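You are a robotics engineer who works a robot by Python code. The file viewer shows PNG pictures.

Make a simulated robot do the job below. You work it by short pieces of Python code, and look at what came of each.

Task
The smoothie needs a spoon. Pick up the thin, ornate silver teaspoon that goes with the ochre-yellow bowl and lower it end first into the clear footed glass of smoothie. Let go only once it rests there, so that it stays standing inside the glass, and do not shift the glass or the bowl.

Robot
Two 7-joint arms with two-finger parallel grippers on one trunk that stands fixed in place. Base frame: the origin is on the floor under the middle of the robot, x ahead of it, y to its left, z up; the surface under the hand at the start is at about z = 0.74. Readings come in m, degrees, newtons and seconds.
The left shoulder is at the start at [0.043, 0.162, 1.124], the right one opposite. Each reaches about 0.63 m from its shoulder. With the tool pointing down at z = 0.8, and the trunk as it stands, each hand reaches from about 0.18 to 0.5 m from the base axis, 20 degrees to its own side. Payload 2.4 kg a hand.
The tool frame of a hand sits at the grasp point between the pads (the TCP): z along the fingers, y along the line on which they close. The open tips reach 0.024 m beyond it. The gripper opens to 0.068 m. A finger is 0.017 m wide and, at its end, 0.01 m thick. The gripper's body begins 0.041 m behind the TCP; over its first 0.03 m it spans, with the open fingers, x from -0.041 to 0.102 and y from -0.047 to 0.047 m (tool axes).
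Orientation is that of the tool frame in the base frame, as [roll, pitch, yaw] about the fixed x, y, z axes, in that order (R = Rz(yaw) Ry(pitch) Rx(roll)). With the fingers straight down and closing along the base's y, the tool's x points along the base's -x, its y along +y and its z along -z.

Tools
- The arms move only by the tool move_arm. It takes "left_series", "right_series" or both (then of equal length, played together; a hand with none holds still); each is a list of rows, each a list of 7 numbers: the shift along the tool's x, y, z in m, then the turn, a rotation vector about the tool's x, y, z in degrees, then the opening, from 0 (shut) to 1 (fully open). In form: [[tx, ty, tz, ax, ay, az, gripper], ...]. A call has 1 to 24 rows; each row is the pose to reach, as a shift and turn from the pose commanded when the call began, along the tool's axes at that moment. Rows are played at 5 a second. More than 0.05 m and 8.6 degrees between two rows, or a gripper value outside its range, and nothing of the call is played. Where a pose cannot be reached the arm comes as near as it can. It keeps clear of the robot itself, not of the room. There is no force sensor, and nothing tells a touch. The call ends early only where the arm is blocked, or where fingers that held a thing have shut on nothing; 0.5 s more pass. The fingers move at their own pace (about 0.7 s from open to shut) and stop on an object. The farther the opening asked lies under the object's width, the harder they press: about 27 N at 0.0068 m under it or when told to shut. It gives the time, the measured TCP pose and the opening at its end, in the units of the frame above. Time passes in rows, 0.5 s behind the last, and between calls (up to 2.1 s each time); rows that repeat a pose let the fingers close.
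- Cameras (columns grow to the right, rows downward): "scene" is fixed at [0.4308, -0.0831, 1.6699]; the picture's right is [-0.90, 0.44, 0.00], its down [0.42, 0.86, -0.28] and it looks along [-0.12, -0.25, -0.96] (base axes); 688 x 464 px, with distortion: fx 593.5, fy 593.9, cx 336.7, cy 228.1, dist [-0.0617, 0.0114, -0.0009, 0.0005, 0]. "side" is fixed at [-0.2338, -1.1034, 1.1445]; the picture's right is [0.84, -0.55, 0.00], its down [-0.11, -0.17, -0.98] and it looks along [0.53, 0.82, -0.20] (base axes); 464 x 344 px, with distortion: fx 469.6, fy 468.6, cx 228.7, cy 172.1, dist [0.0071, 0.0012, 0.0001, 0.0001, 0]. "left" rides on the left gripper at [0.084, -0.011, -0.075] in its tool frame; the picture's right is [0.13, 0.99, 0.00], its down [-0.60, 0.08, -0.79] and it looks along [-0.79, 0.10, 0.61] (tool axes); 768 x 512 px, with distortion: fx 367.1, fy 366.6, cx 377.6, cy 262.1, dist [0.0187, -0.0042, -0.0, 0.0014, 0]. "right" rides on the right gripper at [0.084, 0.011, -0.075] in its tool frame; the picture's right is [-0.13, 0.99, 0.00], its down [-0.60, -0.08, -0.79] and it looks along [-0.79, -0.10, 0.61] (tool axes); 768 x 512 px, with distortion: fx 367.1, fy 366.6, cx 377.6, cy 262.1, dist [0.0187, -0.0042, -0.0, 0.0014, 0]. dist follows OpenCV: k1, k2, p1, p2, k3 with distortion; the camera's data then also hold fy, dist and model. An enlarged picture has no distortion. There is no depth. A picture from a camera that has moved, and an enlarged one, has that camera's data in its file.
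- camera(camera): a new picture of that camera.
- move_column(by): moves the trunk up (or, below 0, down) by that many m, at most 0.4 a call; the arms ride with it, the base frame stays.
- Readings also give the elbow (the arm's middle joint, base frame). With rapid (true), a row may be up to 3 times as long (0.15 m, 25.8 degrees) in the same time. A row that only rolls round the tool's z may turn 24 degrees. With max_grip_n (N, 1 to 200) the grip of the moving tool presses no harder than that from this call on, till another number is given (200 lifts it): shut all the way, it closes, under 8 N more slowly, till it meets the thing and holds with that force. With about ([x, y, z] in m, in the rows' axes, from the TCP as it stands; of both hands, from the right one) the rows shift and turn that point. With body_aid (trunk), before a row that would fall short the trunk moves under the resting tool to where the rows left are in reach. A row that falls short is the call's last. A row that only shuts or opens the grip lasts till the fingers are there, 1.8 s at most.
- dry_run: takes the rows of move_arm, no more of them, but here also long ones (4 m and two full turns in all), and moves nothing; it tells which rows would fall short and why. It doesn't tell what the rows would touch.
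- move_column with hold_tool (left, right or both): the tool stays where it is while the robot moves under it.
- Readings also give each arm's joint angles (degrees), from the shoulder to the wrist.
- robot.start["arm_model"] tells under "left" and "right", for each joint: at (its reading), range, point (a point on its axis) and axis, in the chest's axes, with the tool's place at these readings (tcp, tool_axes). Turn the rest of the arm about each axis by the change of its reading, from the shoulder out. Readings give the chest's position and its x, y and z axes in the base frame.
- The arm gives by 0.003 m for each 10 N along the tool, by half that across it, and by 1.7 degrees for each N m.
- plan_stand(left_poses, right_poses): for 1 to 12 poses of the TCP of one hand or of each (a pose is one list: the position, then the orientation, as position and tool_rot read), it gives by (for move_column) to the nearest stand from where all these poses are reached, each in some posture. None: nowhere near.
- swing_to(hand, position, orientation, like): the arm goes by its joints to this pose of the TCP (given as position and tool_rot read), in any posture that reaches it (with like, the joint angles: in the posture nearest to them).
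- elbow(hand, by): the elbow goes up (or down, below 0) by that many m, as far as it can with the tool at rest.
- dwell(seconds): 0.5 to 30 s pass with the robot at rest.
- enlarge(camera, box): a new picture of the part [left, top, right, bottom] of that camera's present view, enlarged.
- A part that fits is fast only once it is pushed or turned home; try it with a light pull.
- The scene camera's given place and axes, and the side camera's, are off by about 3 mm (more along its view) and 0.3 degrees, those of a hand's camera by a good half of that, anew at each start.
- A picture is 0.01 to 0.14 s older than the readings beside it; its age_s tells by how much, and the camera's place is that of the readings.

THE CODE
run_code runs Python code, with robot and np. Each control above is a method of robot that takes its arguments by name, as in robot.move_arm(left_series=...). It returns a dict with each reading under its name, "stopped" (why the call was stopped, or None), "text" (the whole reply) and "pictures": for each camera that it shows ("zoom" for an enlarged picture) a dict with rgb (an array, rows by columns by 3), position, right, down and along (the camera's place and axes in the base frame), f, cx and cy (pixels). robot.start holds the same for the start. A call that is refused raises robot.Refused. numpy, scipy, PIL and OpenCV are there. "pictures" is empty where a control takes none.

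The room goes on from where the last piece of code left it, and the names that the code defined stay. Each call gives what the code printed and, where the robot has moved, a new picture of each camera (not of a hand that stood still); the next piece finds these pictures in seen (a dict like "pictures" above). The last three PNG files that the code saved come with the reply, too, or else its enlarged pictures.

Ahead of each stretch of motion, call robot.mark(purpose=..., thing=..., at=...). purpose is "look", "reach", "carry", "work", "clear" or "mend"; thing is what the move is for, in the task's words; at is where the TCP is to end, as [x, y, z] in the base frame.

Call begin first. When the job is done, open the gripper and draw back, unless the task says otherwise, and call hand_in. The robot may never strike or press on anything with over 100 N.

Request:
begin()

```text
The code runs in /workdir/runs/start0.
time_s: 0.0
left_position: [0.3274, 0.0043, 1.0031]
left_tool_rot: [180.0, -0.1, -180.0]
left_opening: 0.0682
left_joint angles: [81.4, 15.5, -62.9, 104.6, 81.7, -115.4, 83.9]
left_elbow: [0.2731, 0.2014, 1.0779]
right_position: [0.3066, -0.349, 1.0579]
right_tool_rot: [-179.8, -0.2, 179.9]
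right_opening: 0.0683
right_joint angles: [89.6, 80.1, -58.8, 100.9, 93.9, -115.2, 21.2]
right_elbow: [0.1059, -0.3916, 1.1312]
trunk travel left (down, up): [-0.338, 0.511]
chest position: [0.028, -0.002, 1.1258]
chest axes: [[0.9953, 0.0, -0.097], [0.0002, 1.0, 0.0021], [0.097, -0.0021, 0.9953]]
at 0 s; pictures: scene, right, left, side
```

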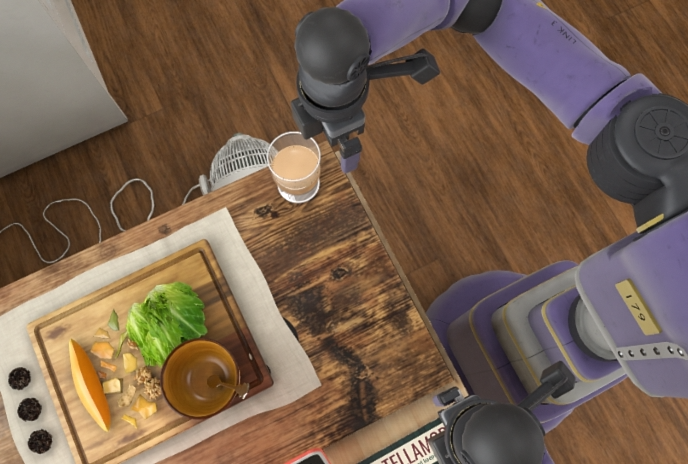

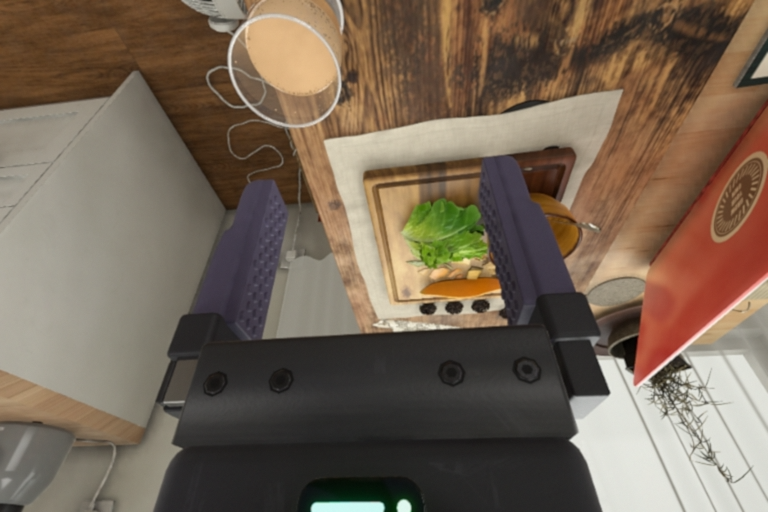

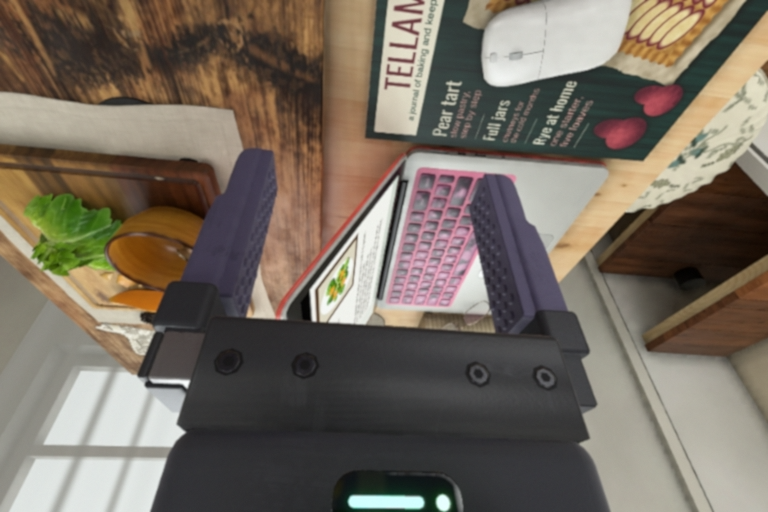

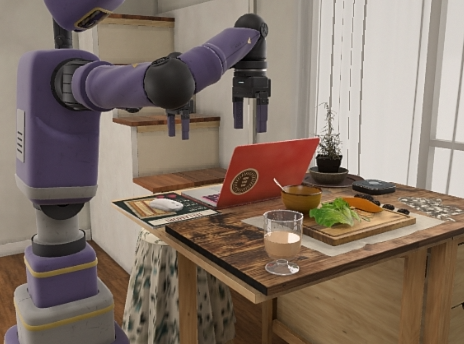

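```python
from PIL import Image
print(robot.start.keys())
for k,v in robot.start['pictures'].items():
    print(k,{a:b for a,b in v.items() if a!='rgb'})
print(robot.start['arm_model'])
Z={}
Z['s_bowl']=robot.enlarge(camera='scene',box=[150,325,270,430])['pictures']['zoom']
Z['d_bowl']=robot.enlarge(camera='side',box=[260,165,340,225])['pictures']['zoom']
Z['r_bowl']=robot.enlarge(camera='right',box=[510,180,630,270])['pictures']['zoom']
for k,v in Z.items():
    print(k,v['rgb'].shape,{a:b for a,b in v.items() if a!='rgb'})
```

```text
dict_keys(['stopped', 'text', 'time_s', 'left_position', 'left_tool_rot', 'left_opening', 'left_joint angles', 'left_elbow', 'right_position', 'right_tool_rot', 'right_opening', 'right_joint angles', 'right_elbow', 'trunk travel left (down, up)', 'chest position', 'chest axes', 'pictures', 'arm_model'])
scene {'position': array([ 0.4308, -0.0831,  1.6699]), 'right': array([-0.8982,  0.4396,  0.    ]), 'down': array([ 0.4222,  0.8625, -0.279 ]), 'along': array([-0.1227, -0.2506, -0.9603]), 'f': 593.5, 'cx': 336.7, 'cy': 228.1, 'fy': 593.9, 'dist': array([-0.0617,  0.0114, -0.0009,  0.0005,  0.    ]), 'model': 'radial', 'age_s': 0.088}
right {'position': array([ 0.2224, -0.3374,  1.1346]), 'right': array([ 1.271e-01,  9.919e-01, -2.000e-04]), 'down': array([ 0.6048, -0.0774,  0.7926]), 'along': array([ 0.7862, -0.1008, -0.6097]), 'f': 367.1, 'cx': 377.6, 'cy': 262.1, 'fy': 366.6, 'dist': array([ 0.0187, -0.0042, -0.    ,  0.0014,  0.    ]), 'model': 'radial', 'age_s': 0.025}
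left {'position': array([ 0.2447, -0.005 ,  1.077 ]), 'right': array([-0.1288,  0.9917,  0.0017]), 'down': array([0.6054, 0.0773, 0.7922]), 'along': array([ 0.7853,  0.103 , -0.6104]), 'f': 367.1, 'cx': 377.6, 'cy': 262.1, 'fy': 366.6, 'dist': array([ 0.0187, -0.0042, -0.    ,  0.0014,  0.    ]), 'model': 'radial', 'age_s': 0.043}
side {'position': array([-0.2338, -1.1034,  1.1445]), 'right': array([ 0.8381, -0.5456,  0.    ]), 'down': array([-0.1103, -0.1694, -0.9794]), 'along': array([ 0.5343,  0.8208, -0.2021]), 'f': 469.6, 'cx': 228.7, 'cy': 172.1, 'fy': 468.6, 'dist': array([0.0071, 0.0012, 0.0001, 0.0001, 0.    ]), 'model': 'radial', 'age_s': 0.047}
{'left': {'at': [81.42, 15.53, -62.95, 104.57, 81.68, -115.41, 83.89], 'range': [[-66.0, 170.0], [-23.0, 147.0], [-147.0, 147.0], [2.0, 144.0], [-164.0, 164.0], [-115.0, 115.0], [-172.0, 172.0]], 'point': [[0.0149, 0.1034, -0.0002], [0.0149, 0.1646, -0.0004], [0.0833, 0.1838, -0.0104], [0.2508, 0.2061, -0.0229], [0.2807, 0.1438, 0.0073], [0.2885, 0.0091, 0.0733], [0.294, 0.009, 0.0185]], 'axis': [[-0.0002, -1.0, 0.0021], [0.1447, 0.002, 0.9895], [-0.9534, -0.2673, 0.1399], [-0.0084, -0.4401, -0.8979], [-0.0521, 0.8969, -0.4391], [-0.9893, -0.1063, -0.0998], [-0.1007, 0.0029, 0.9949]], 'slides': [False, False, False, False, False, False, False], 'tcp': [0.3052, 0.0087, -0.0919], 'tool_axes': [[-0.9949, 0.0001, -0.1007], [0.0004, 1.0, -0.0029], [0.1007, -0.0029, -0.9949]]}, 'right': {'at': [89.62, 80.15, -58.79, 100.86, 93.86, -115.22, 21.21], 'range': [[-66.0, 170.0], [-23.0, 147.0], [-147.0, 147.0], [2.0, 144.0], [-164.0, 164.0], [-115.0, 115.0], [-172.0, 172.0]], 'point': [[0.0148, -0.0988, 0.0002], [0.0148, -0.1599, 0.0003], [0.0271, -0.2306, 0.0004], [0.0778, -0.3917, 0.0142], [0.1426, -0.393, 0.0526], [0.2622, -0.3434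, 0.1287], [0.2677, -0.3437, 0.074]], 'axis': [[-0.0002, -1.0, 0.0021], [-0.002, -0.0021, -1.0], [0.1709, -0.9853, 0.0017], [-0.5088, -0.0868, 0.8565], [0.7965, 0.3302, 0.5066], [0.3603, -0.9319, 0.041], [0.1, -0.0052, -0.995]], 'slides': [False, False, False, False, False, False, False], 'tcp': [0.2788, -0.3443, -0.0365], 'tool_axes': [[-0.995, -0.0009, -0.1], [-0.0004, 1.0, -0.0052], [0.1, -0.0052, -0.995]]}}
s_bowl (459, 688, 3) {'position': array([ 0.4308, -0.0831,  1.6699]), 'right': array([-0.8982,  0.4396,  0.    ]), 'down': array([ 0.4222,  0.8625, -0.279 ]), 'along': array([-0.1227, -0.2506, -0.9603]), 'f': 2528.6, 'cx': 889.8, 'cy': -413.9, 'age_s': 0.088}
d_bowl (348, 464, 3) {'position': array([-0.2338, -1.1034,  1.1445]), 'right': array([ 0.8381, -0.5456,  0.    ]), 'down': array([-0.1103, -0.1694, -0.9794]), 'along': array([ 0.5343,  0.8208, -0.2021]), 'f': 2720.3, 'cx': -180.9, 'cy': 40.9, 'age_s': 0.047}
r_bowl (512, 768, 3) {'position': array([ 0.2224, -0.3374,  1.1346]), 'right': array([ 1.271e-01,  9.919e-01, -2.000e-04]), 'down': array([ 0.6048, -0.0774,  0.7926]), 'along': array([ 0.7862, -0.1008, -0.6097]), 'f': 2094.6, 'cx': -704.4, 'cy': 467.1, 'age_s': 0.025}
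at 0 s; pictures: 002_zoom.png, 003_zoom.png, 004_zoom.png
```

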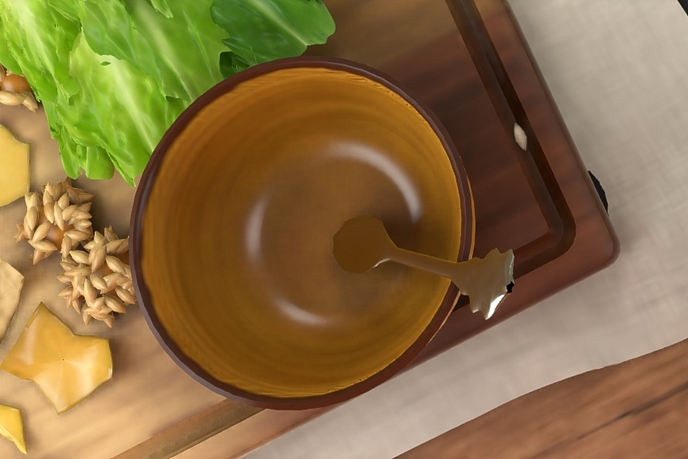

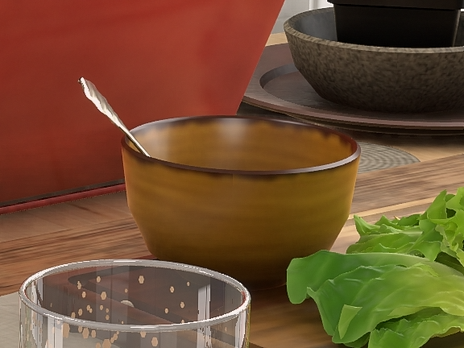

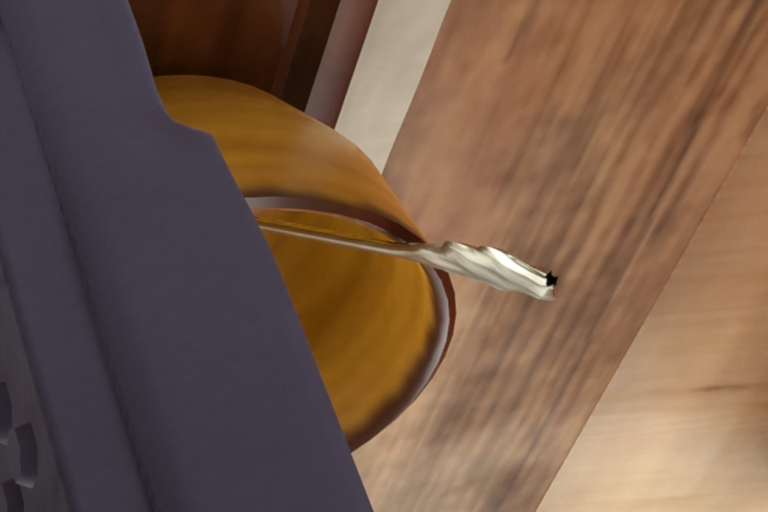

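```python
Z['s_sp']=robot.enlarge(camera='scene',box=[195,360,265,407])['pictures']['zoom']
Z['d_sp']=robot.enlarge(camera='side',box=[265,170,305,200])['pictures']['zoom']
Z['l_sp']=robot.enlarge(camera='left',box=[90,190,240,290])['pictures']['zoom']
for k in ['s_sp','d_sp','l_sp']:
    v=Z[k];print(k,v['rgb'].shape,{a:b for a,b in v.items() if a in('f','cx','cy')})
```

```text
s_sp (459, 688, 3) {'f': 5644.7, 'cx': 1367.4, 'cy': -1259.8}
d_sp (348, 464, 3) {'f': 5425.7, 'cx': -418.4, 'cy': 24.6}
l_sp (512, 768, 3) {'f': 1880.6, 'cx': 1467.6, 'cy': 369.2}
at 0 s; pictures: 005_zoom.png, 006_zoom.png, 007_zoom.png
```

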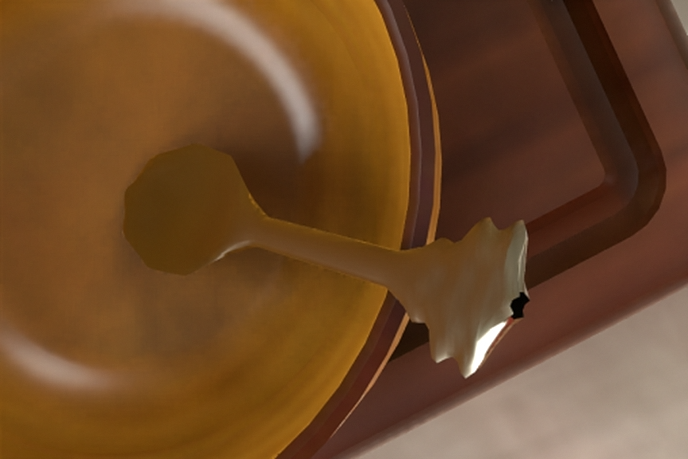

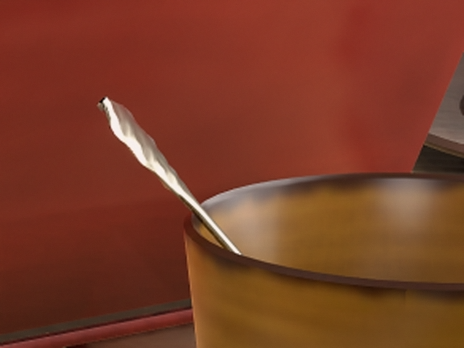

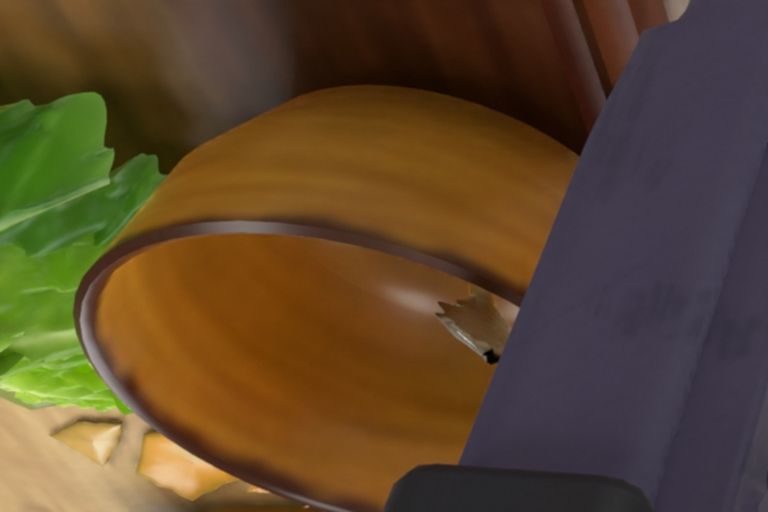

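```python
Z['s_g']=robot.enlarge(camera='scene',box=[235,120,355,210])['pictures']['zoom']
Z['d_g']=robot.enlarge(camera='side',box=[235,200,335,282])['pictures']['zoom']
Z['r_g']=robot.enlarge(camera='right',box=[190,0,400,140])['pictures']['zoom']
for k in ['s_g','d_g','r_g']:
    v=Z[k];print(k,v['rgb'].shape,{a:b for a,b in v.items() if a in('f','cx','cy')})
```

```text
s_g (459, 688, 3) {'f': 3014.8, 'cx': 556.7, 'cy': 550.6}
d_g (348, 464, 3) {'f': 1989.8, 'cx': -6.5, 'cy': -118.7}
r_g (512, 768, 3) {'f': 1347.6, 'cx': 686.0, 'cy': 957.0}
at 0 s; pictures: 008_zoom.png, 009_zoom.png, 010_zoom.png
```

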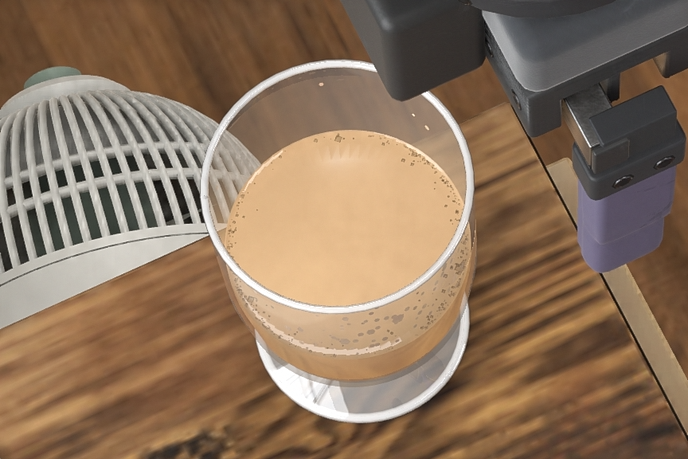

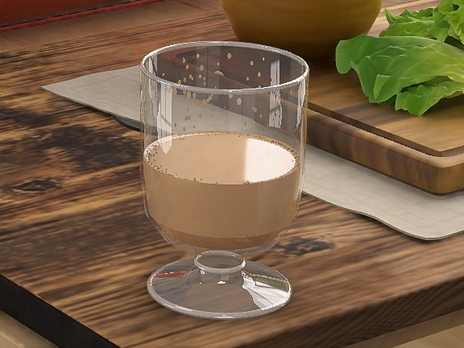

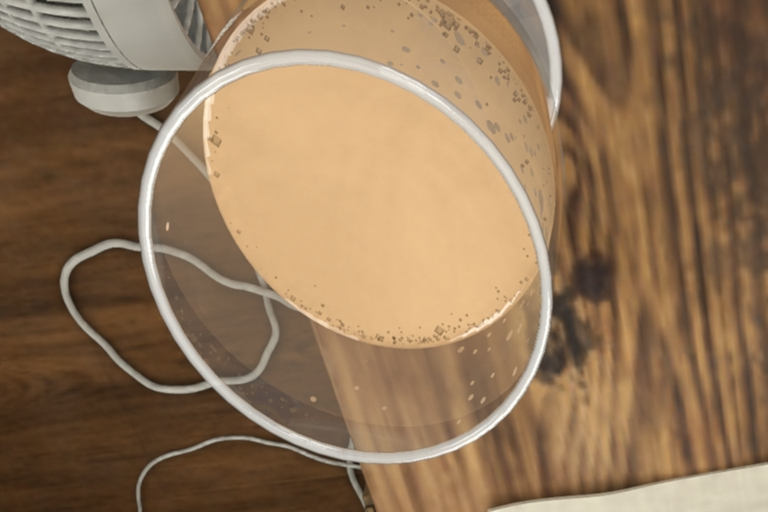

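```python
import cv2
from scipy.optimize import least_squares
from scipy.spatial.transform import Rotation as Rot
def ray(p,u,v):
    fy=p.get('fy',p['f'])
    if 'dist' in p:
        K=np.array([[p['f'],0,p['cx']],[0,fy,p['cy']],[0,0,1.]])
        x,y=cv2.undistortPoints(np.array([[[u,v]]],float),K,np.array(p['dist']))[0,0]
    else:
        x,y=(u-p['cx'])/p['f'],(v-p['cy'])/fy
    d=np.array(p['along'])+x*np.array(p['right'])+y*np.array(p['down'])
    return np.array(p['position']),d/np.linalg.norm(d)
def proj(p,X):
    X=np.atleast_2d(X)-p['position']
    c=np.stack([X@p['right'],X@p['down'],X@p['along']],1)
    fy=p.get('fy',p['f'])
    if 'dist' in p:
        K=np.array([[p['f'],0,p['cx']],[0,fy,p['cy']],[0,0,1.]])
        return cv2.projectPoints(c,np.zeros(3),np.zeros(3),K,np.array(p['dist']))[0][:,0]
    return np.stack([p['cx']+p['f']*c[:,0]/c[:,2],p['cy']+fy*c[:,1]/c[:,2]],1)
def tri(obs):
    A=np.zeros((3,3));b=np.zeros(3);rs=[ray(p,u,v) for p,u,v in obs]
    for o,d in rs:
        M=np.eye(3)-np.outer(d,d);A+=M;b+=M@o
    X=np.linalg.solve(A,b)
    return X,[round(float(np.linalg.norm(np.cross(X-o,d)))*1000,1) for o,d in rs]
def onz(p,u,v,z):
    o,d=ray(p,u,v);return o+d*(z-o[2])/d[2]
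np.set_printoptions(precision=4,suppress=True)
print('tip',tri([(Z['s_sp'],519,305),(Z['d_sp'],102,102),(Z['r_bowl'],552,279),(Z['l_sp'],491,357)]))
print('tip hands',tri([(Z['r_bowl'],552,279),(Z['l_sp'],491,357)]))
print('tip fixed',tri([(Z['s_sp'],519,305),(Z['d_sp'],102,102)]))
def fitcircle(obs,x0):
    def res(q):
        th=np.linspace(0,2*np.pi,1440)
        C=np.stack([q[0]+q[3]*np.cos(th),q[1]+q[3]*np.sin(th),q[2]+0*th],1)
        r=[]
        for p,pts in obs:
            uv=proj(p,C); dist=np.linalg.norm(q[:3]-p['position']); cen=uv.mean(0)
            for pt in pts:
                dd=np.linalg.norm(uv-pt,axis=1);i=dd.argmin()
                t=uv[(i+1)%1439]-uv[i-1 if i>0 else -2];t/=np.linalg.norm(t);n=np.array([t[1],-t[0]])
                r.append((pt-uv[i])@n*dist/p['f']*1000)
        return np.array(r)
    s=least_squares(res,x0,x_scale=0.01,diff_step=1e-4)
    return s.x,np.round(s.fun,1)
g_s=(Z['s_g'],[(204,185),(335,63),(470,185),(338,310),(240,100),(432,272),(240,273),(445,112)])
g_d=(Z['d_g'],[(141,63),(308,70),(225,43),(225,92),(170,84),(280,87)])
g_r=(Z['r_g'],[(145,215),(305,57),(546,295),(385,457),(200,90),(470,128),(222,390),(500,413)])
print('glass rim',fitcircle([g_s,g_d,g_r],[0.33,-0.43,0.86,0.04]))
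print('glass rim s,d',fitcircle([g_s,g_d],[0.33,-0.43,0.86,0.04])[0])
print('glass rim r,d',fitcircle([g_r,g_d],[0.33,-0.43,0.86,0.04])[0])
print('glass rim r,s',fitcircle([g_r,g_s],[0.33,-0.43,0.86,0.04])[0])
b_s=(Z['s_bowl'],[(136,235),(305,62),(467,230),(295,403),(185,112),(420,110),(420,345),(180,355)])
b_d=(Z['d_bowl'],[(123,142),(359,150),(230,117),(240,173),(160,163),(320,168)])
b_l=(Z['l_sp'],[(82,315),(250,227),(420,258),(120,255),(130,395),(240,473)])
b_r=(Z['r_bowl'],[(270,202),(380,225),(445,310),(400,405)])
print('bowl rim',fitcircle([b_s,b_d,b_l,b_r],[0.6,-0.2,0.83,0.06]))
```

```text
tip (array([ 0.5316, -0.1441,  0.8722]), [1.9, 2.7, 1.7, 3.0])
tip hands (array([ 0.5328, -0.1443,  0.8703]), [2.1, 2.1])
tip fixed (array([ 0.5316, -0.1438,  0.8739]), [2.0, 2.0])
glass rim (array([ 0.3388, -0.4172,  0.8735,  0.0379]), array([ 1.6,  0.4, -1.6, -0.7,  0.7, -1.8,  0.6, -1.1,  0.8, -2.2, -0.4,
       -0.2,  0.3, -0.4,  0.3,  1. ,  0.7, -0.1,  0.1,  1. , -0.5,  0.1]))
glass rim s,d [ 0.3384 -0.4169  0.8732  0.0383]
glass rim r,d [ 0.3395 -0.4179  0.8733  0.0379]
glass rim r,s [ 0.3381 -0.4163  0.8754  0.0376]
bowl rim (array([ 0.587 , -0.1909,  0.8432,  0.0522]), array([ 1.1,  0.2, -1.5, -0.7, -0.7,  0.1, -1.8,  0.8,  0.8, -5. , -3.1,
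        2.5,  2.8,  1.8,  0. , -3. , -2.9, -2.2,  3.6,  3. ,  2.3,  3.5,
        2.1, -0.3]))
at 0 s; pictures: none, as the robot has not moved
```

```python
print('neck',tri([(Z['s_sp'],398,270),(Z['d_sp'],192,203),(Z['r_bowl'],412,251)]))
def plane(p,a,b):
    o,d1=ray(p,*a);_,d2=ray(p,*b);n=np.cross(d1,d2);n/=np.linalg.norm(n);return o,n
pls=[plane(Z['s_sp'],(262,232),(398,270)),plane(Z['d_sp'],(238,253),(190,201)),plane(Z['r_bowl'],(260,225),(412,251))]
N=np.array([n for o,n in pls]);u,s,vt=np.linalg.svd(N);d=vt[-1]*np.sign(vt[-1][2]);print(s,d,np.degrees(np.arcsin(d[2])),np.degrees(np.arctan2(d[1],d[0])))
for i,j in [(0,1),(0,2),(1,2)]:
    dd=np.cross(N[i],N[j]);dd/=np.linalg.norm(dd)*np.sign(dd[2]);print(i,j,dd)
tip=np.array([0.5316,-0.1441,0.8722])
def online(p,u,v,P,d):
    o,r=ray(p,u,v);t=np.linalg.lstsq(np.stack([d,-r],1),o-P,rcond=None)[0];return t[0],P+t[0]*d,o+t[1]*r
for uv in [(519,305),(398,270),(262,232),(126,195),(215,147),(185,274),(522,221),(468,377),(488,218),(436,361),(441,238),(413,320)]:
    print(uv,online(Z['s_sp'],*uv,tip,d))
# glass heights
G=np.array([0.3388,-0.4172,0])
for uv in [(225,67),(222,158),(221,245),(220,262),(220,288)]:
    print(uv,online(Z['d_g'],*uv,G,np.array([0,0,1.])))
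print(fitcircle([(Z['d_g'],[(148,286),(292,291),(220,318),(170,308),(270,311)]),(Z['s_g'],[(258,340),(360,421),(468,330),(300,403),(430,397)])],[0.338,-0.417,0.76,0.035]))
print(fitcircle([(Z['d_g'],[(144,155),(299,160),(222,132),(222,184)]),(Z['s_g'],[(226,240),(345,130),(270,158),(430,165)]),(Z['r_g'],[(204,125),(420,348),(260,275),(520,295)])],[0.338,-0.417,0.82,0.035]))
Z['d_all']=robot.enlarge(camera='side',box=[200,120,400,280])['pictures']['zoom']
Z['d_g2']=robot.enlarge(camera='side',box=[255,240,311,282])['pictures']['zoom']
```

```text
neck (array([ 0.5479, -0.1577,  0.8503]), [2.2, 1.9, 0.5])
[1.4497 0.9477 0.0087] [-0.5244  0.4321  0.7337] 47.19690046909205 140.51442045985397
0 1 [-0.5281  0.4346  0.7295]
0 2 [-0.5212  0.4283  0.7382]
1 2 [-0.4562  0.5364  0.71  ]
(519, 305) (np.float64(0.0033583436941670712), array([ 0.5298, -0.1426,  0.8747]), array([ 0.5299, -0.1426,  0.8747]))
(398, 270) (np.float64(-0.027571444272503073), array([ 0.5461, -0.156 ,  0.852 ]), array([ 0.5461, -0.156 ,  0.852 ]))
(262, 232) (np.float64(-0.06453875794173378), array([ 0.5654, -0.172 ,  0.8248]), array([ 0.5655, -0.172 ,  0.8248]))
(126, 195) (np.float64(-0.10410059219734738), array([ 0.5862, -0.1891,  0.7958]), array([ 0.5863, -0.1889,  0.7958]))
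(215, 147) (np.float64(-0.08370717691008542), array([ 0.5755, -0.1803,  0.8108]), array([ 0.5692, -0.1877,  0.8107]))
(185, 274) (np.float64(-0.08094377533694001), array([ 0.574 , -0.1791,  0.8128]), array([ 0.5798, -0.1727,  0.8131]))
(522, 221) (np.float64(-0.0014331267407716502), array([ 0.5324, -0.1447,  0.8711]), array([ 0.5256, -0.1528,  0.871 ]))
(468, 377) (np.float64(-0.0029530936166876783), array([ 0.5331, -0.1454,  0.87  ]), array([ 0.5405, -0.1373,  0.8705]))
(488, 218) (np.float64(-0.009615979663078575), array([ 0.5366, -0.1483,  0.8651]), array([ 0.5303, -0.1558,  0.865 ]))
(436, 361) (np.float64(-0.0115570366068411), array([ 0.5377, -0.1491,  0.8637]), array([ 0.5444, -0.1416,  0.8641]))
(441, 238) (np.float64(-0.019503089527009024), array([ 0.5418, -0.1525,  0.8579]), array([ 0.5382, -0.1568,  0.8578]))
(413, 320) (np.float64(-0.02016828450378091), array([ 0.5422, -0.1528,  0.8574]), array([ 0.5461, -0.1484,  0.8576]))
(225, 67) (np.float64(0.8733877802180414), array([ 0.3388, -0.4172,  0.8734]), array([ 0.3403, -0.4185,  0.8734]))
(222, 158) (np.float64(0.8289612795759145), array([ 0.3388, -0.4172,  0.829 ]), array([ 0.34  , -0.4182,  0.829 ]))
(221, 245) (np.float64(0.7857117193504055), array([ 0.3388, -0.4172,  0.7857]), array([ 0.3404, -0.4186,  0.7857]))
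(220, 262) (np.float64(0.7771472967836806), array([ 0.3388, -0.4172,  0.7771]), array([ 0.3402, -0.4184,  0.7771]))
(220, 288) (np.float64(0.7640244123462977), array([ 0.3388, -0.4172,  0.764 ]), array([ 0.3404, -0.4186,  0.764 ]))
(array([ 0.3384, -0.4174,  0.7642,  0.0344]), array([ 2.6, -1.8, -0.1,  0.7, -0.3,  2.1, -0.6, -1.5,  0.6, -1.5]))
(array([ 0.3393, -0.4175,  0.8296,  0.036 ]), array([ 0.6, -0.7,  0.2, -0.4,  1.9, -0.1,  1.4, -0.3, -0.4, -0.9, -0.7,
       -0.3]))
at 0 s; pictures: 011_zoom.png, 012_zoom.png
```

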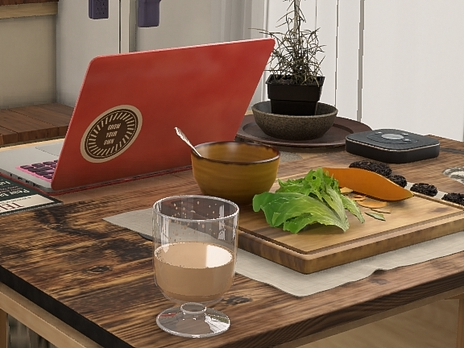

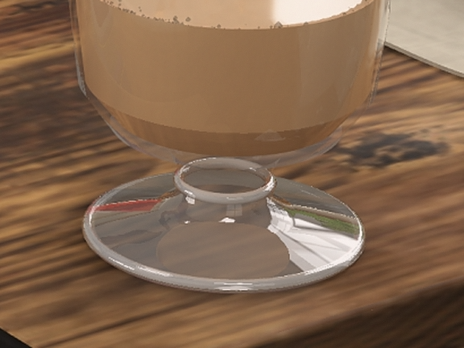

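```python
P0=robot.start['pictures']
Z['s_lap']=robot.enlarge(camera='scene',box=[260,404,350,464])['pictures']['zoom']
print('near corner',tri([(Z['d_all'],93,58),(P0['scene'],318,450),(P0['left'],279,308)]))
print('near corner',tri([(Z['d_all'],93,58),(P0['left'],279,308)]))
print('far corner',tri([(Z['d_all'],274,40),(P0['right'],636,385)]))
print('hinge near',tri([(Z['d_all'],50,190),(P0['left'],408,152)]))
print('board corner',tri([(Z['d_all'],305,258),(P0['scene'],206,241),(P0['right'],365,177)]))
Z['d_hand']=robot.enlarge(camera='side',box=[180,10,340,140])['pictures']['zoom']
Z['s_hand']=robot.enlarge(camera='scene',box=[260,0,500,180])['pictures']['zoom']
```

```text
near corner (array([ 0.4758, -0.0438,  0.9493]), [4.5, 2.1, 3.8])
near corner (array([ 0.4765, -0.0451,  0.9491]), [4.0, 4.0])
far corner (array([ 0.7966, -0.0372,  0.9504]), [1.2, 1.2])
hinge near (array([0.4732, 0.0559, 0.7548]), [2.6, 2.6])
board corner (array([ 0.5099, -0.3884,  0.7818]), [3.5, 3.0, 2.1])
at 0 s; pictures: 013_zoom.png, 014_zoom.png, 015_zoom.png
```

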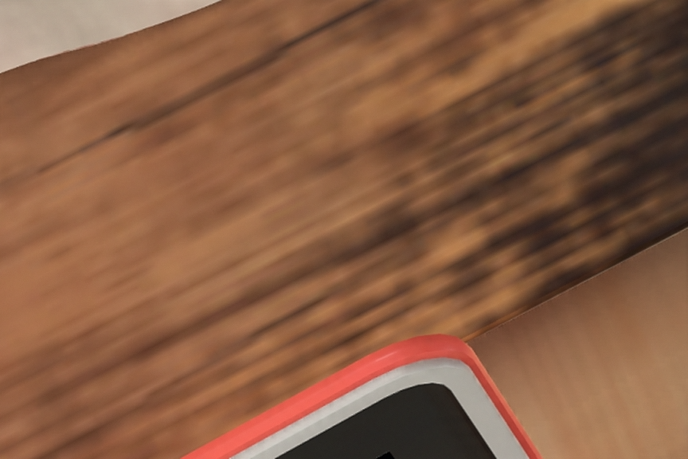

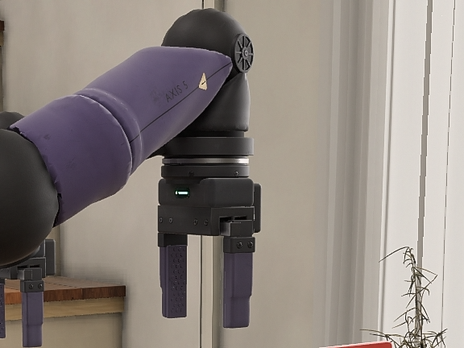

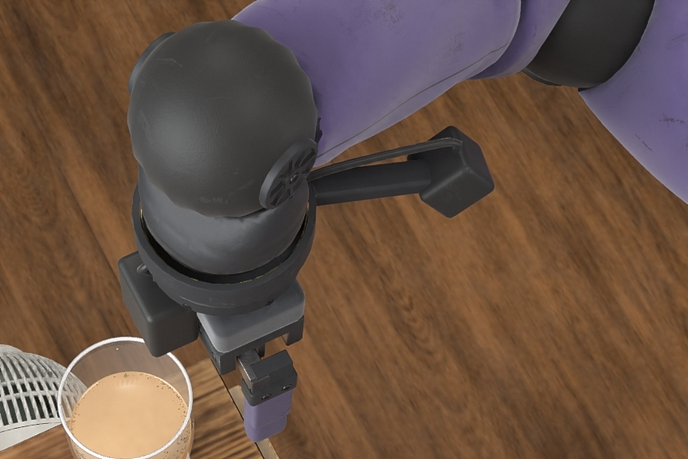

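```python
from scipy.spatial.transform import Slerp
def pose(r): return np.array(r['right_position'],float),Rot.from_euler('xyz',r['right_tool_rot'],degrees=True)
def rows_from(p0,R0,ps,Rs,gs):
    return [list(map(float,np.r_[R0.inv().apply(p-p0),np.degrees((R0.inv()*R).as_rotvec()),g])) for p,R,g in zip(ps,Rs,gs)]
def ease(n):
    t=np.arange(1,n+1)/n; return 0.5*t+0.5*(3*t**2-2*t**3)
def bez(P,s):
    P=[np.array(p,float) for p in P]
    while len(P)>1: P=[(1-s)*a+s*b for a,b in zip(P[:-1],P[1:])]
    return P[0]
def show(r):
    print({k:r[k] for k in ['stopped','time_s','right_position','right_tool_rot','right_opening','right_joint angles','right_elbow','chest position','left_position']})
w=np.cross([0,0,1.],-d);w/=np.linalg.norm(w)
n=np.cross(-d,w); print(w,n)
a=np.radians(30)
zt=np.cos(a)*(-d)+np.sin(a)*w; yt=-n; xt=np.cross(yt,zt)
Rg=Rot.from_matrix(np.stack([xt,yt,zt],1))
fan=tip-0.009*d
pg=fan-0.015*zt
pre=pg-0.045*zt
print(Rg.as_matrix(),Rg.as_euler('xyz',degrees=True),pg,pre)
p0,R0=pose(robot.start)
S=ease(14)
sl=Slerp([0,1],Rot.concatenate([R0,Rg]))
ps=[bez([p0,p0+[0.05,0.06,-0.02],pre-0.07*zt,pre],s) for s in S]
rows=rows_from(p0,R0,ps,[sl(s) for s in S],1+(0.42-1)*S)
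print(np.array(ps)); print(np.degrees((R0.inv()*Rg).magnitude()))
print(robot.dry_run(right_series=rows+rows_from(p0,R0,[pg,pg+[-0.01,0.008,0.04],pg+[-0.02,0.0,0.11]],[Rg]*3,[0.42]*3))['text'])
```

```text
[ 0.6359  0.7718 -0.    ] [ 0.5663 -0.4665  0.6795]
[[-0.2885 -0.5663  0.7721]
 [-0.8844  0.4665  0.0117]
 [-0.3668 -0.6795 -0.6354]] [-133.0798   21.5213 -108.0656] [ 0.5247 -0.1482  0.8751] [ 0.49   -0.1487  0.9037]
[[ 0.3132 -0.3408  1.0549]
 [ 0.3223 -0.329   1.05  ]
 [ 0.3337 -0.3135  1.0427]
 [ 0.3473 -0.2946  1.0328]
 [ 0.3626 -0.273   1.0204]
 [ 0.3793 -0.2499  1.0059]
 [ 0.3968 -0.2267  0.99  ]
 [ 0.4143 -0.2048  0.9735]
 [ 0.4313 -0.1858  0.9574]
 [ 0.4471 -0.1706  0.9423]
 [ 0.4612 -0.1596  0.9291]
 [ 0.4732 -0.1528  0.9182]
 [ 0.4829 -0.1495  0.9097]
 [ 0.49   -0.1487  0.9037]]
78.86513891896472
every row is in reach
at 0 s; pictures: scene, side
```

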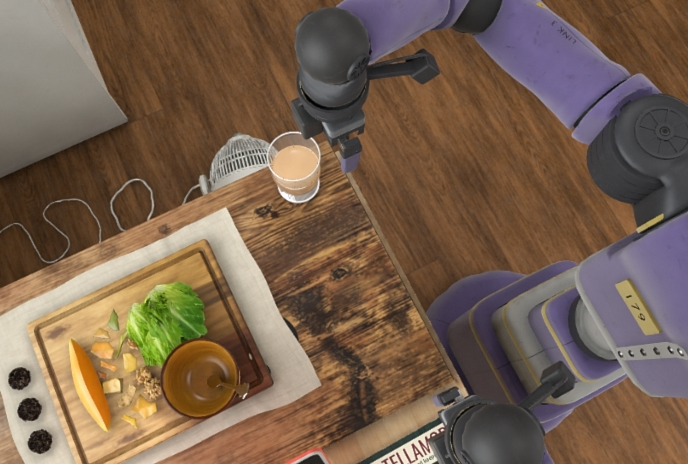

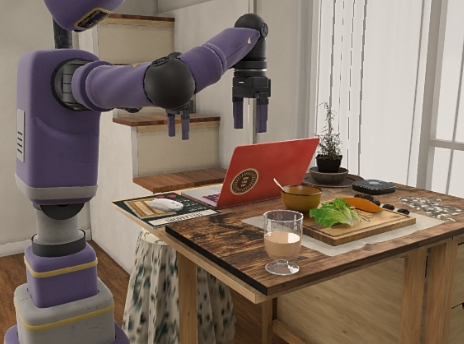

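```python
robot.mark(purpose='reach',thing='silver teaspoon',at=list(map(float,pg)))
r=robot.move_arm(right_series=rows);show(r)
cmd=(pre.copy(),Rg)
def zoom(cam,X,hw,hh=None):
    p=robot.camera(camera=cam)['pictures'][cam];u,v=proj(p,X)[0];H,W=p['rgb'].shape[:2]
    hh=hh or hw*H/W
    u=min(max(u,hw),W-hw);v=min(max(v,hh),H-hh)
    z=robot.enlarge(camera=cam,box=[int(u-hw),int(v-hh),int(u+hw),int(v+hh)])['pictures']['zoom']
    return z
Z['r1']=zoom('right',fan-0.01*d,110)
Z['s1']=zoom('scene',tip-0.01*zt,50)
Z['d1']=zoom('side',tip-0.01*zt,30)
for k in ['r1','s1','d1']: print(k,proj(Z[k],np.array([tip,tip-0.03*d,tip-0.06*d])))
```

```text
{'stopped': None, 'time_s': 3.9, 'right_position': [0.489, -0.1474, 0.9057], 'right_tool_rot': [-133.2, 21.5, -107.9], 'right_opening': 0.0299, 'right_joint angles': [69.2, 45.5, -81.1, 101.4, 22.9, -59.1, 9.1], 'right_elbow': [0.2109, -0.315, 1.0448], 'chest position': [0.029, -0.0018, 1.1267], 'left_position': [0.3272, 0.0048, 1.0028]}
r1 [[396.9046 409.0922]
 [379.869  169.334 ]
 [363.708  -58.1144]]
s1 [[316.5749 252.2211]
 [234.3042 229.1372]
 [156.5733 207.3271]]
d1 [[255.4375 193.056 ]
 [313.5233 256.7464]
 [371.4042 320.2122]]
at 4 s; pictures: scene, right, side, 020_zoom.png, 022_zoom.png, 024_zoom.png
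```

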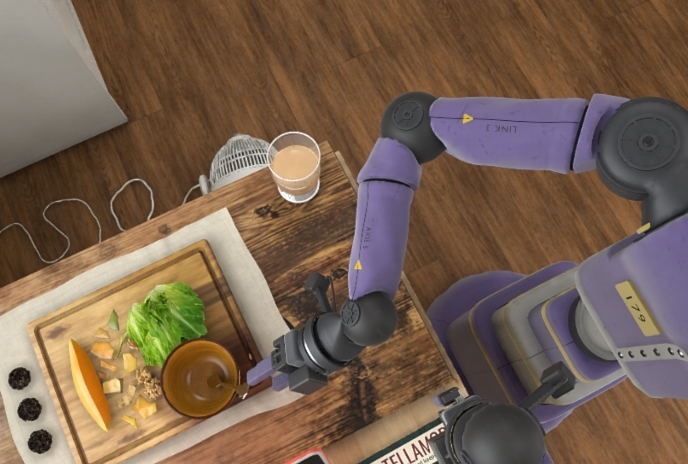

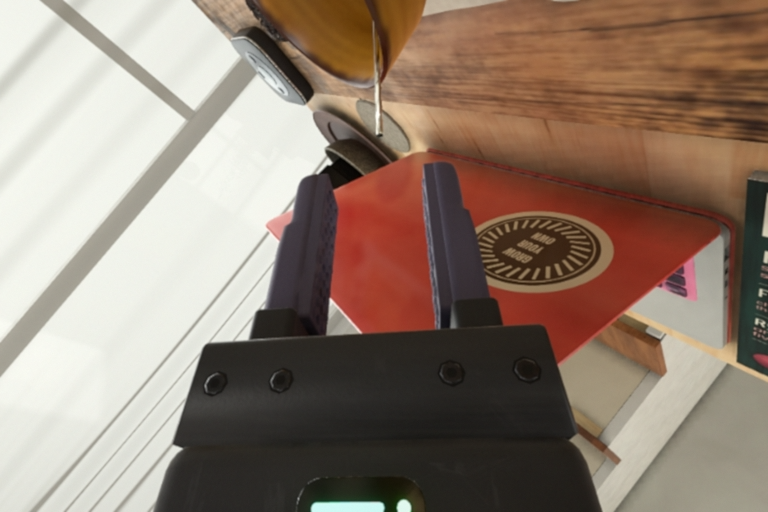

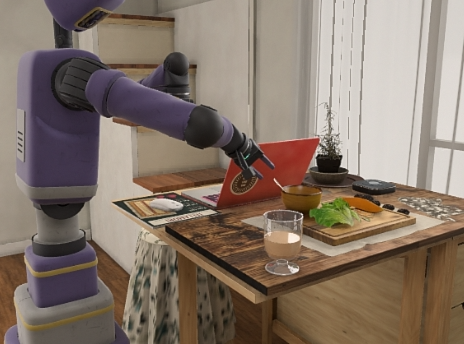

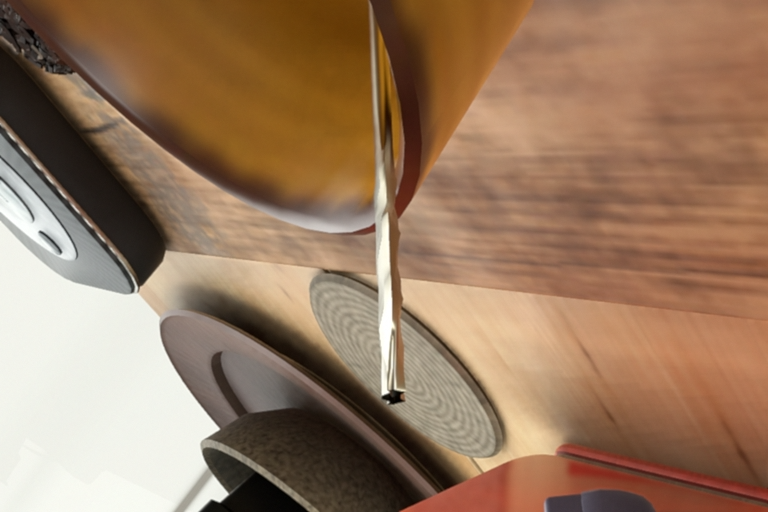

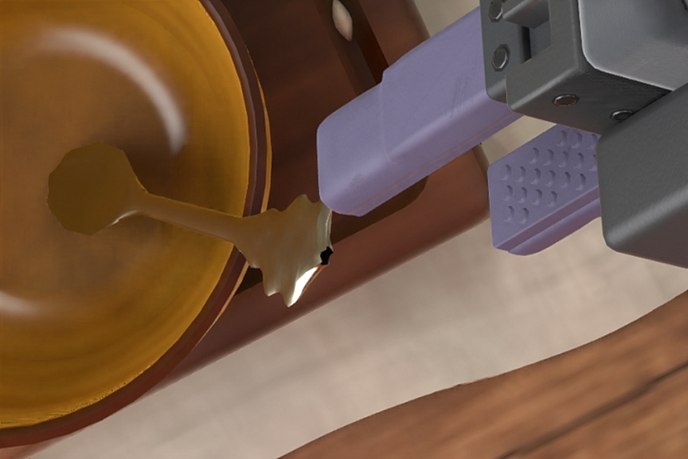

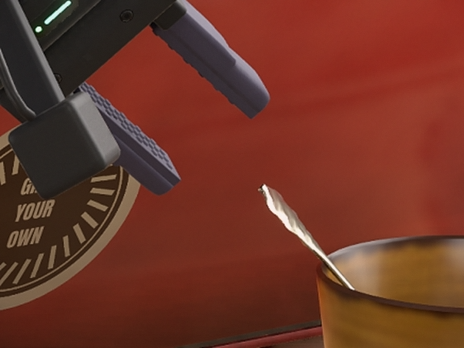

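```python
pm,Rm=pose(r)
def overlay(p,pm,Rm,op,name,extra=[]):
    im=p['rgb'].copy()
    for s in (-1,1):
        for yy in (op/2,op/2+0.01):
            pts=np.array([[-.0085,s*yy,0.0],[-.0085,s*yy,0.024],[.0085,s*yy,0.024],[.0085,s*yy,0.0]])
            uv=proj(p,pm+Rm.apply(pts))
            cv2.polylines(im,[np.int32(uv)],False,(0,255,0) if yy==op/2 else (0,255,255),1)
            if yy==op/2: print(name,s,uv[1:3].round(1).tolist())
    for X in extra:
        cv2.circle(im,tuple(np.int32(proj(p,X)[0]).tolist()),3,(255,0,0),-1)
    Image.fromarray(im).save(name+'.png')
Z['r1b']=robot.enlarge(camera='right',box=[275,80,485,220])['pictures']['zoom']
for k in ['r1b','s1','d1']: overlay(Z[k],pm,Rm,r['right_opening'],k,[tip])
print(tri([(Z['r1'],393,397),(Z['s1'],326,256),(Z['d1'],261,188),(Z['r_bowl'],552,279),(Z['l_sp'],491,357)]))
print(tri([(Z['r1'],393,397),(Z['r_bowl'],552,279)]))
print(Rm.inv().apply(Z['r1']['position']-pm))
```

```text
r1b -1 [[247.2, 455.5], [208.7, 319.2]]
r1b 1 [[545.7, 426.7], [539.7, 283.6]]
s1 -1 [[351.4, 205.9], [347.4, 121.2]]
s1 1 [[476.9, 235.6], [471.3, 152.5]]
d1 -1 [[231.1, 108.6], [246.9, 135.6]]
d1 1 [[165.6, 165.5], [180.6, 192.9]]
(array([ 0.5318, -0.1443,  0.8719]), [1.0, 2.2, 2.7, 1.6, 2.9])
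(array([ 0.5363, -0.1428,  0.8701]), [0.1, 0.1])
[ 0.0834  0.0103 -0.0753]
at 4 s; pictures: r1b.png, s1.png, d1.png
```

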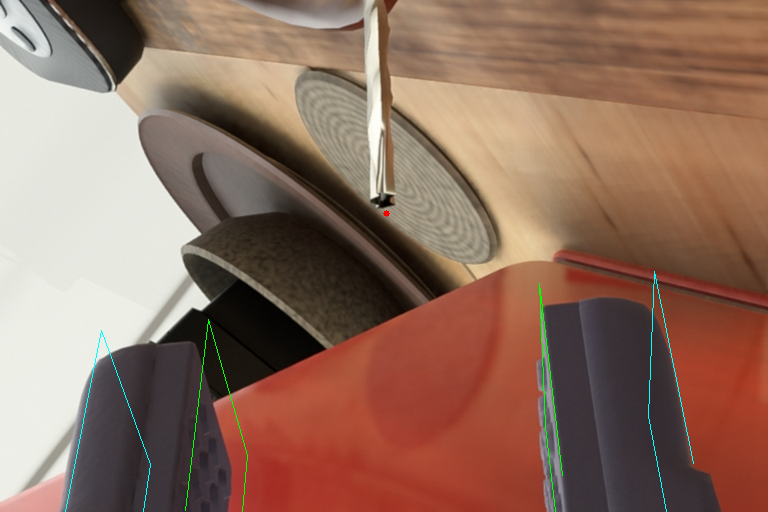

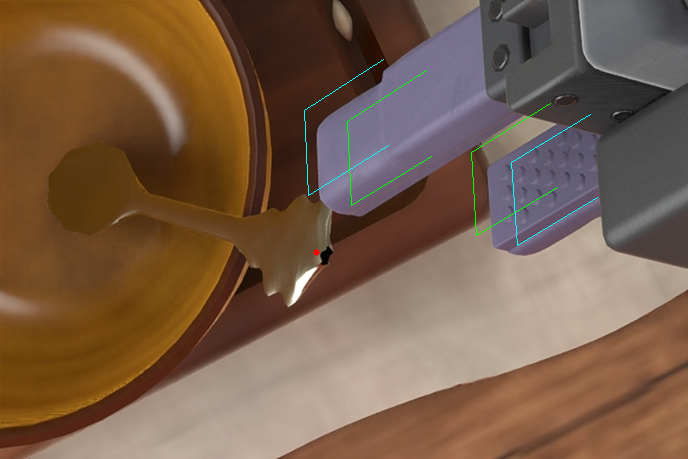

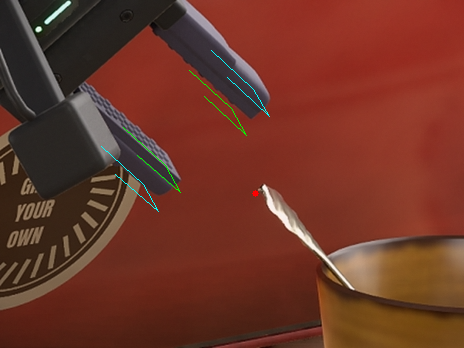

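```python
tip2,e=tri([(Z['r1'],393,397),(Z['s1'],317,239),(Z['d1'],253,197)]);print(tip2,e,Rm.inv().apply(tip2-pm))
print('old',Rm.inv().apply(tip-pm),'cmd-meas',Rm.inv().apply(pre-pm))
for uv in [(393,397),(390,300),(387,220),(383,140),(378,70)]:
    t,X,Y=online(Z['r1'],*uv,tip2,d);print(round(t,4),Rm.inv().apply(Y-pm))
print(proj(Z['r1b'],pm+Rm.apply([[0.0085,-0.015,0.022],[0.0085,0.015,0.022]])))
```

```text
[ 0.53   -0.1461  0.8718] [0.4, 0.6, 0.9] [-0.0005  0.0002  0.0532]
old [-0.0028  0.      0.0542] cmd-meas [0.0016 0.0002 0.002 ]
0.0001 [-0.0005 -0.0002  0.0531]
-0.0116 [0.0053 0.0003 0.0633]
-0.0215 [0.0103 0.0005 0.0718]
-0.0316 [0.0153 0.0007 0.0805]
-0.0405 [0.0198 0.0007 0.0883]
[[206.4838 333.4105]
 [541.9933 297.7091]]
at 4 s; pictures: none, as the robot has not moved
```

```python
S=ease(5)
rows=[[0.003*s,0.0003*s,0.0465*s,0,0,0,0.42-0.14*s] for s in S]
r=robot.move_arm(right_series=rows);show(r)
pm,Rm=pose(r);print(Rm.inv().apply(tip2-pm))
Z['r2']=robot.enlarge(camera='right',box=[275,90,485,230])['pictures']['zoom']
Z['s2']=zoom('scene',tip-0.01*zt,50)
Z['d2']=zoom('side',tip-0.01*zt,30)
```

```text
{'stopped': None, 'time_s': 5.2, 'right_position': [0.5234, -0.1487, 0.8744], 'right_tool_rot': [-133.0, 21.5, -108.0], 'right_opening': 0.019, 'right_joint angles': [67.6, 38.3, -81.6, 84.8, 22.0, -49.5, 6.3], 'right_elbow': [0.2235, -0.2915, 1.0331], 'chest position': [0.0294, -0.0016, 1.1267], 'left_position': [0.3273, 0.0048, 1.0028]}
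[-0.0033 -0.0008  0.0068]
at 5 s; pictures: scene, right, side, 028_zoom.png, 030_zoom.png, 032_zoom.png
```

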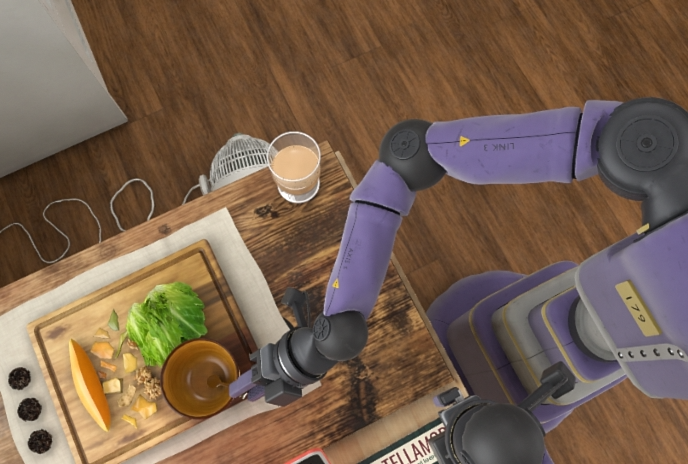

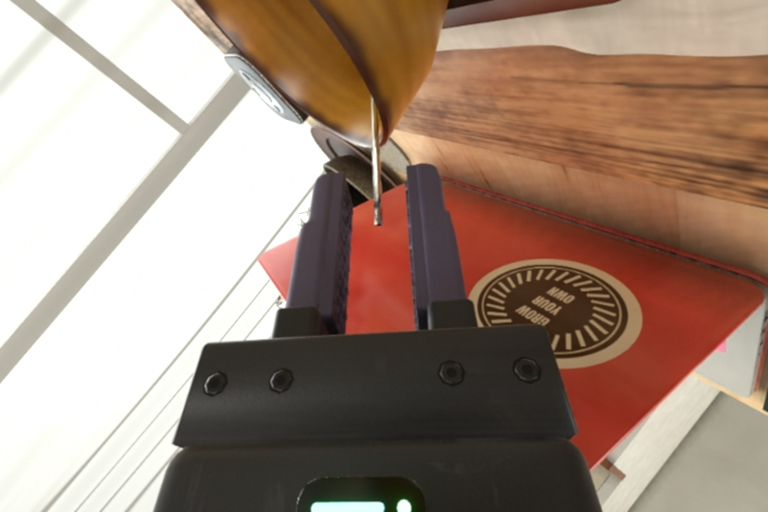

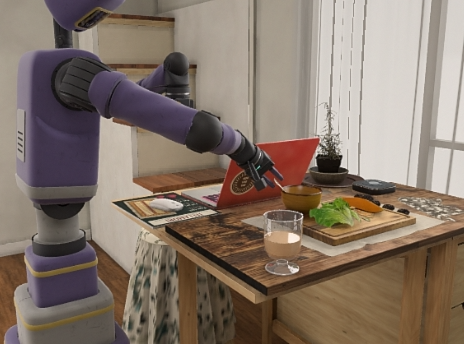

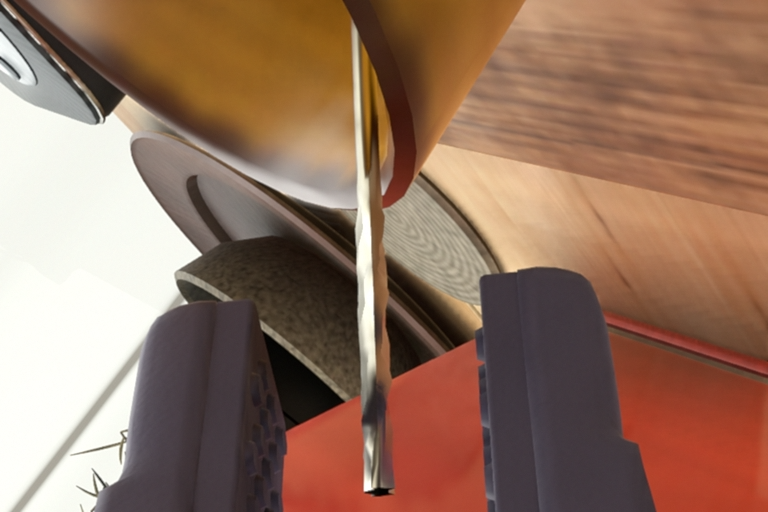

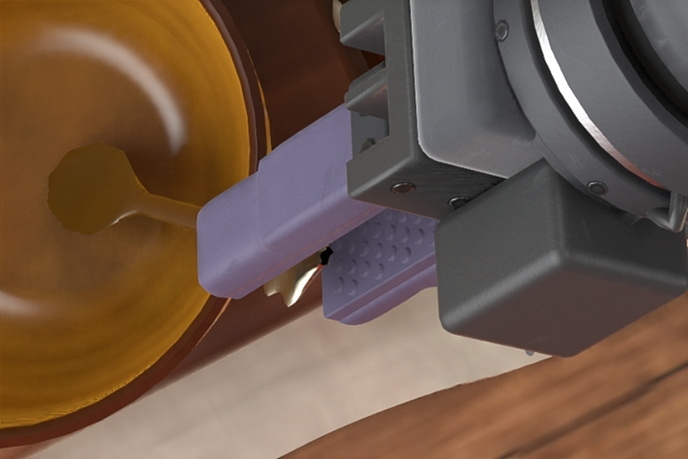

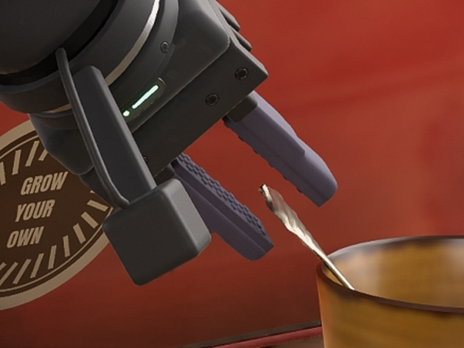

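```python
r=robot.move_arm(right_series=[[0,0,0,0,0,0,0]],max_grip_n=14);show(r)
pm,Rm=pose(r)
Z['r3']=robot.enlarge(camera='right',box=[275,90,485,230])['pictures']['zoom']
Z['s3']=zoom('scene',tip-0.01*zt,50)
Z['d3']=zoom('side',tip-0.01*zt,30)
```

```text
{'stopped': None, 'time_s': 6.3, 'right_position': [0.5242, -0.1489, 0.8747], 'right_tool_rot': [-133.4, 21.7, -108.1], 'right_opening': 0.0013, 'right_joint angles': [67.7, 38.1, -81.6, 84.6, 22.4, -49.4, 6.2], 'right_elbow': [0.2235, -0.2915, 1.0331], 'chest position': [0.0292, -0.0017, 1.1267], 'left_position': [0.3272, 0.0048, 1.0028]}
at 6 s; pictures: scene, right, side, 035_zoom.png, 037_zoom.png, 039_zoom.png
```

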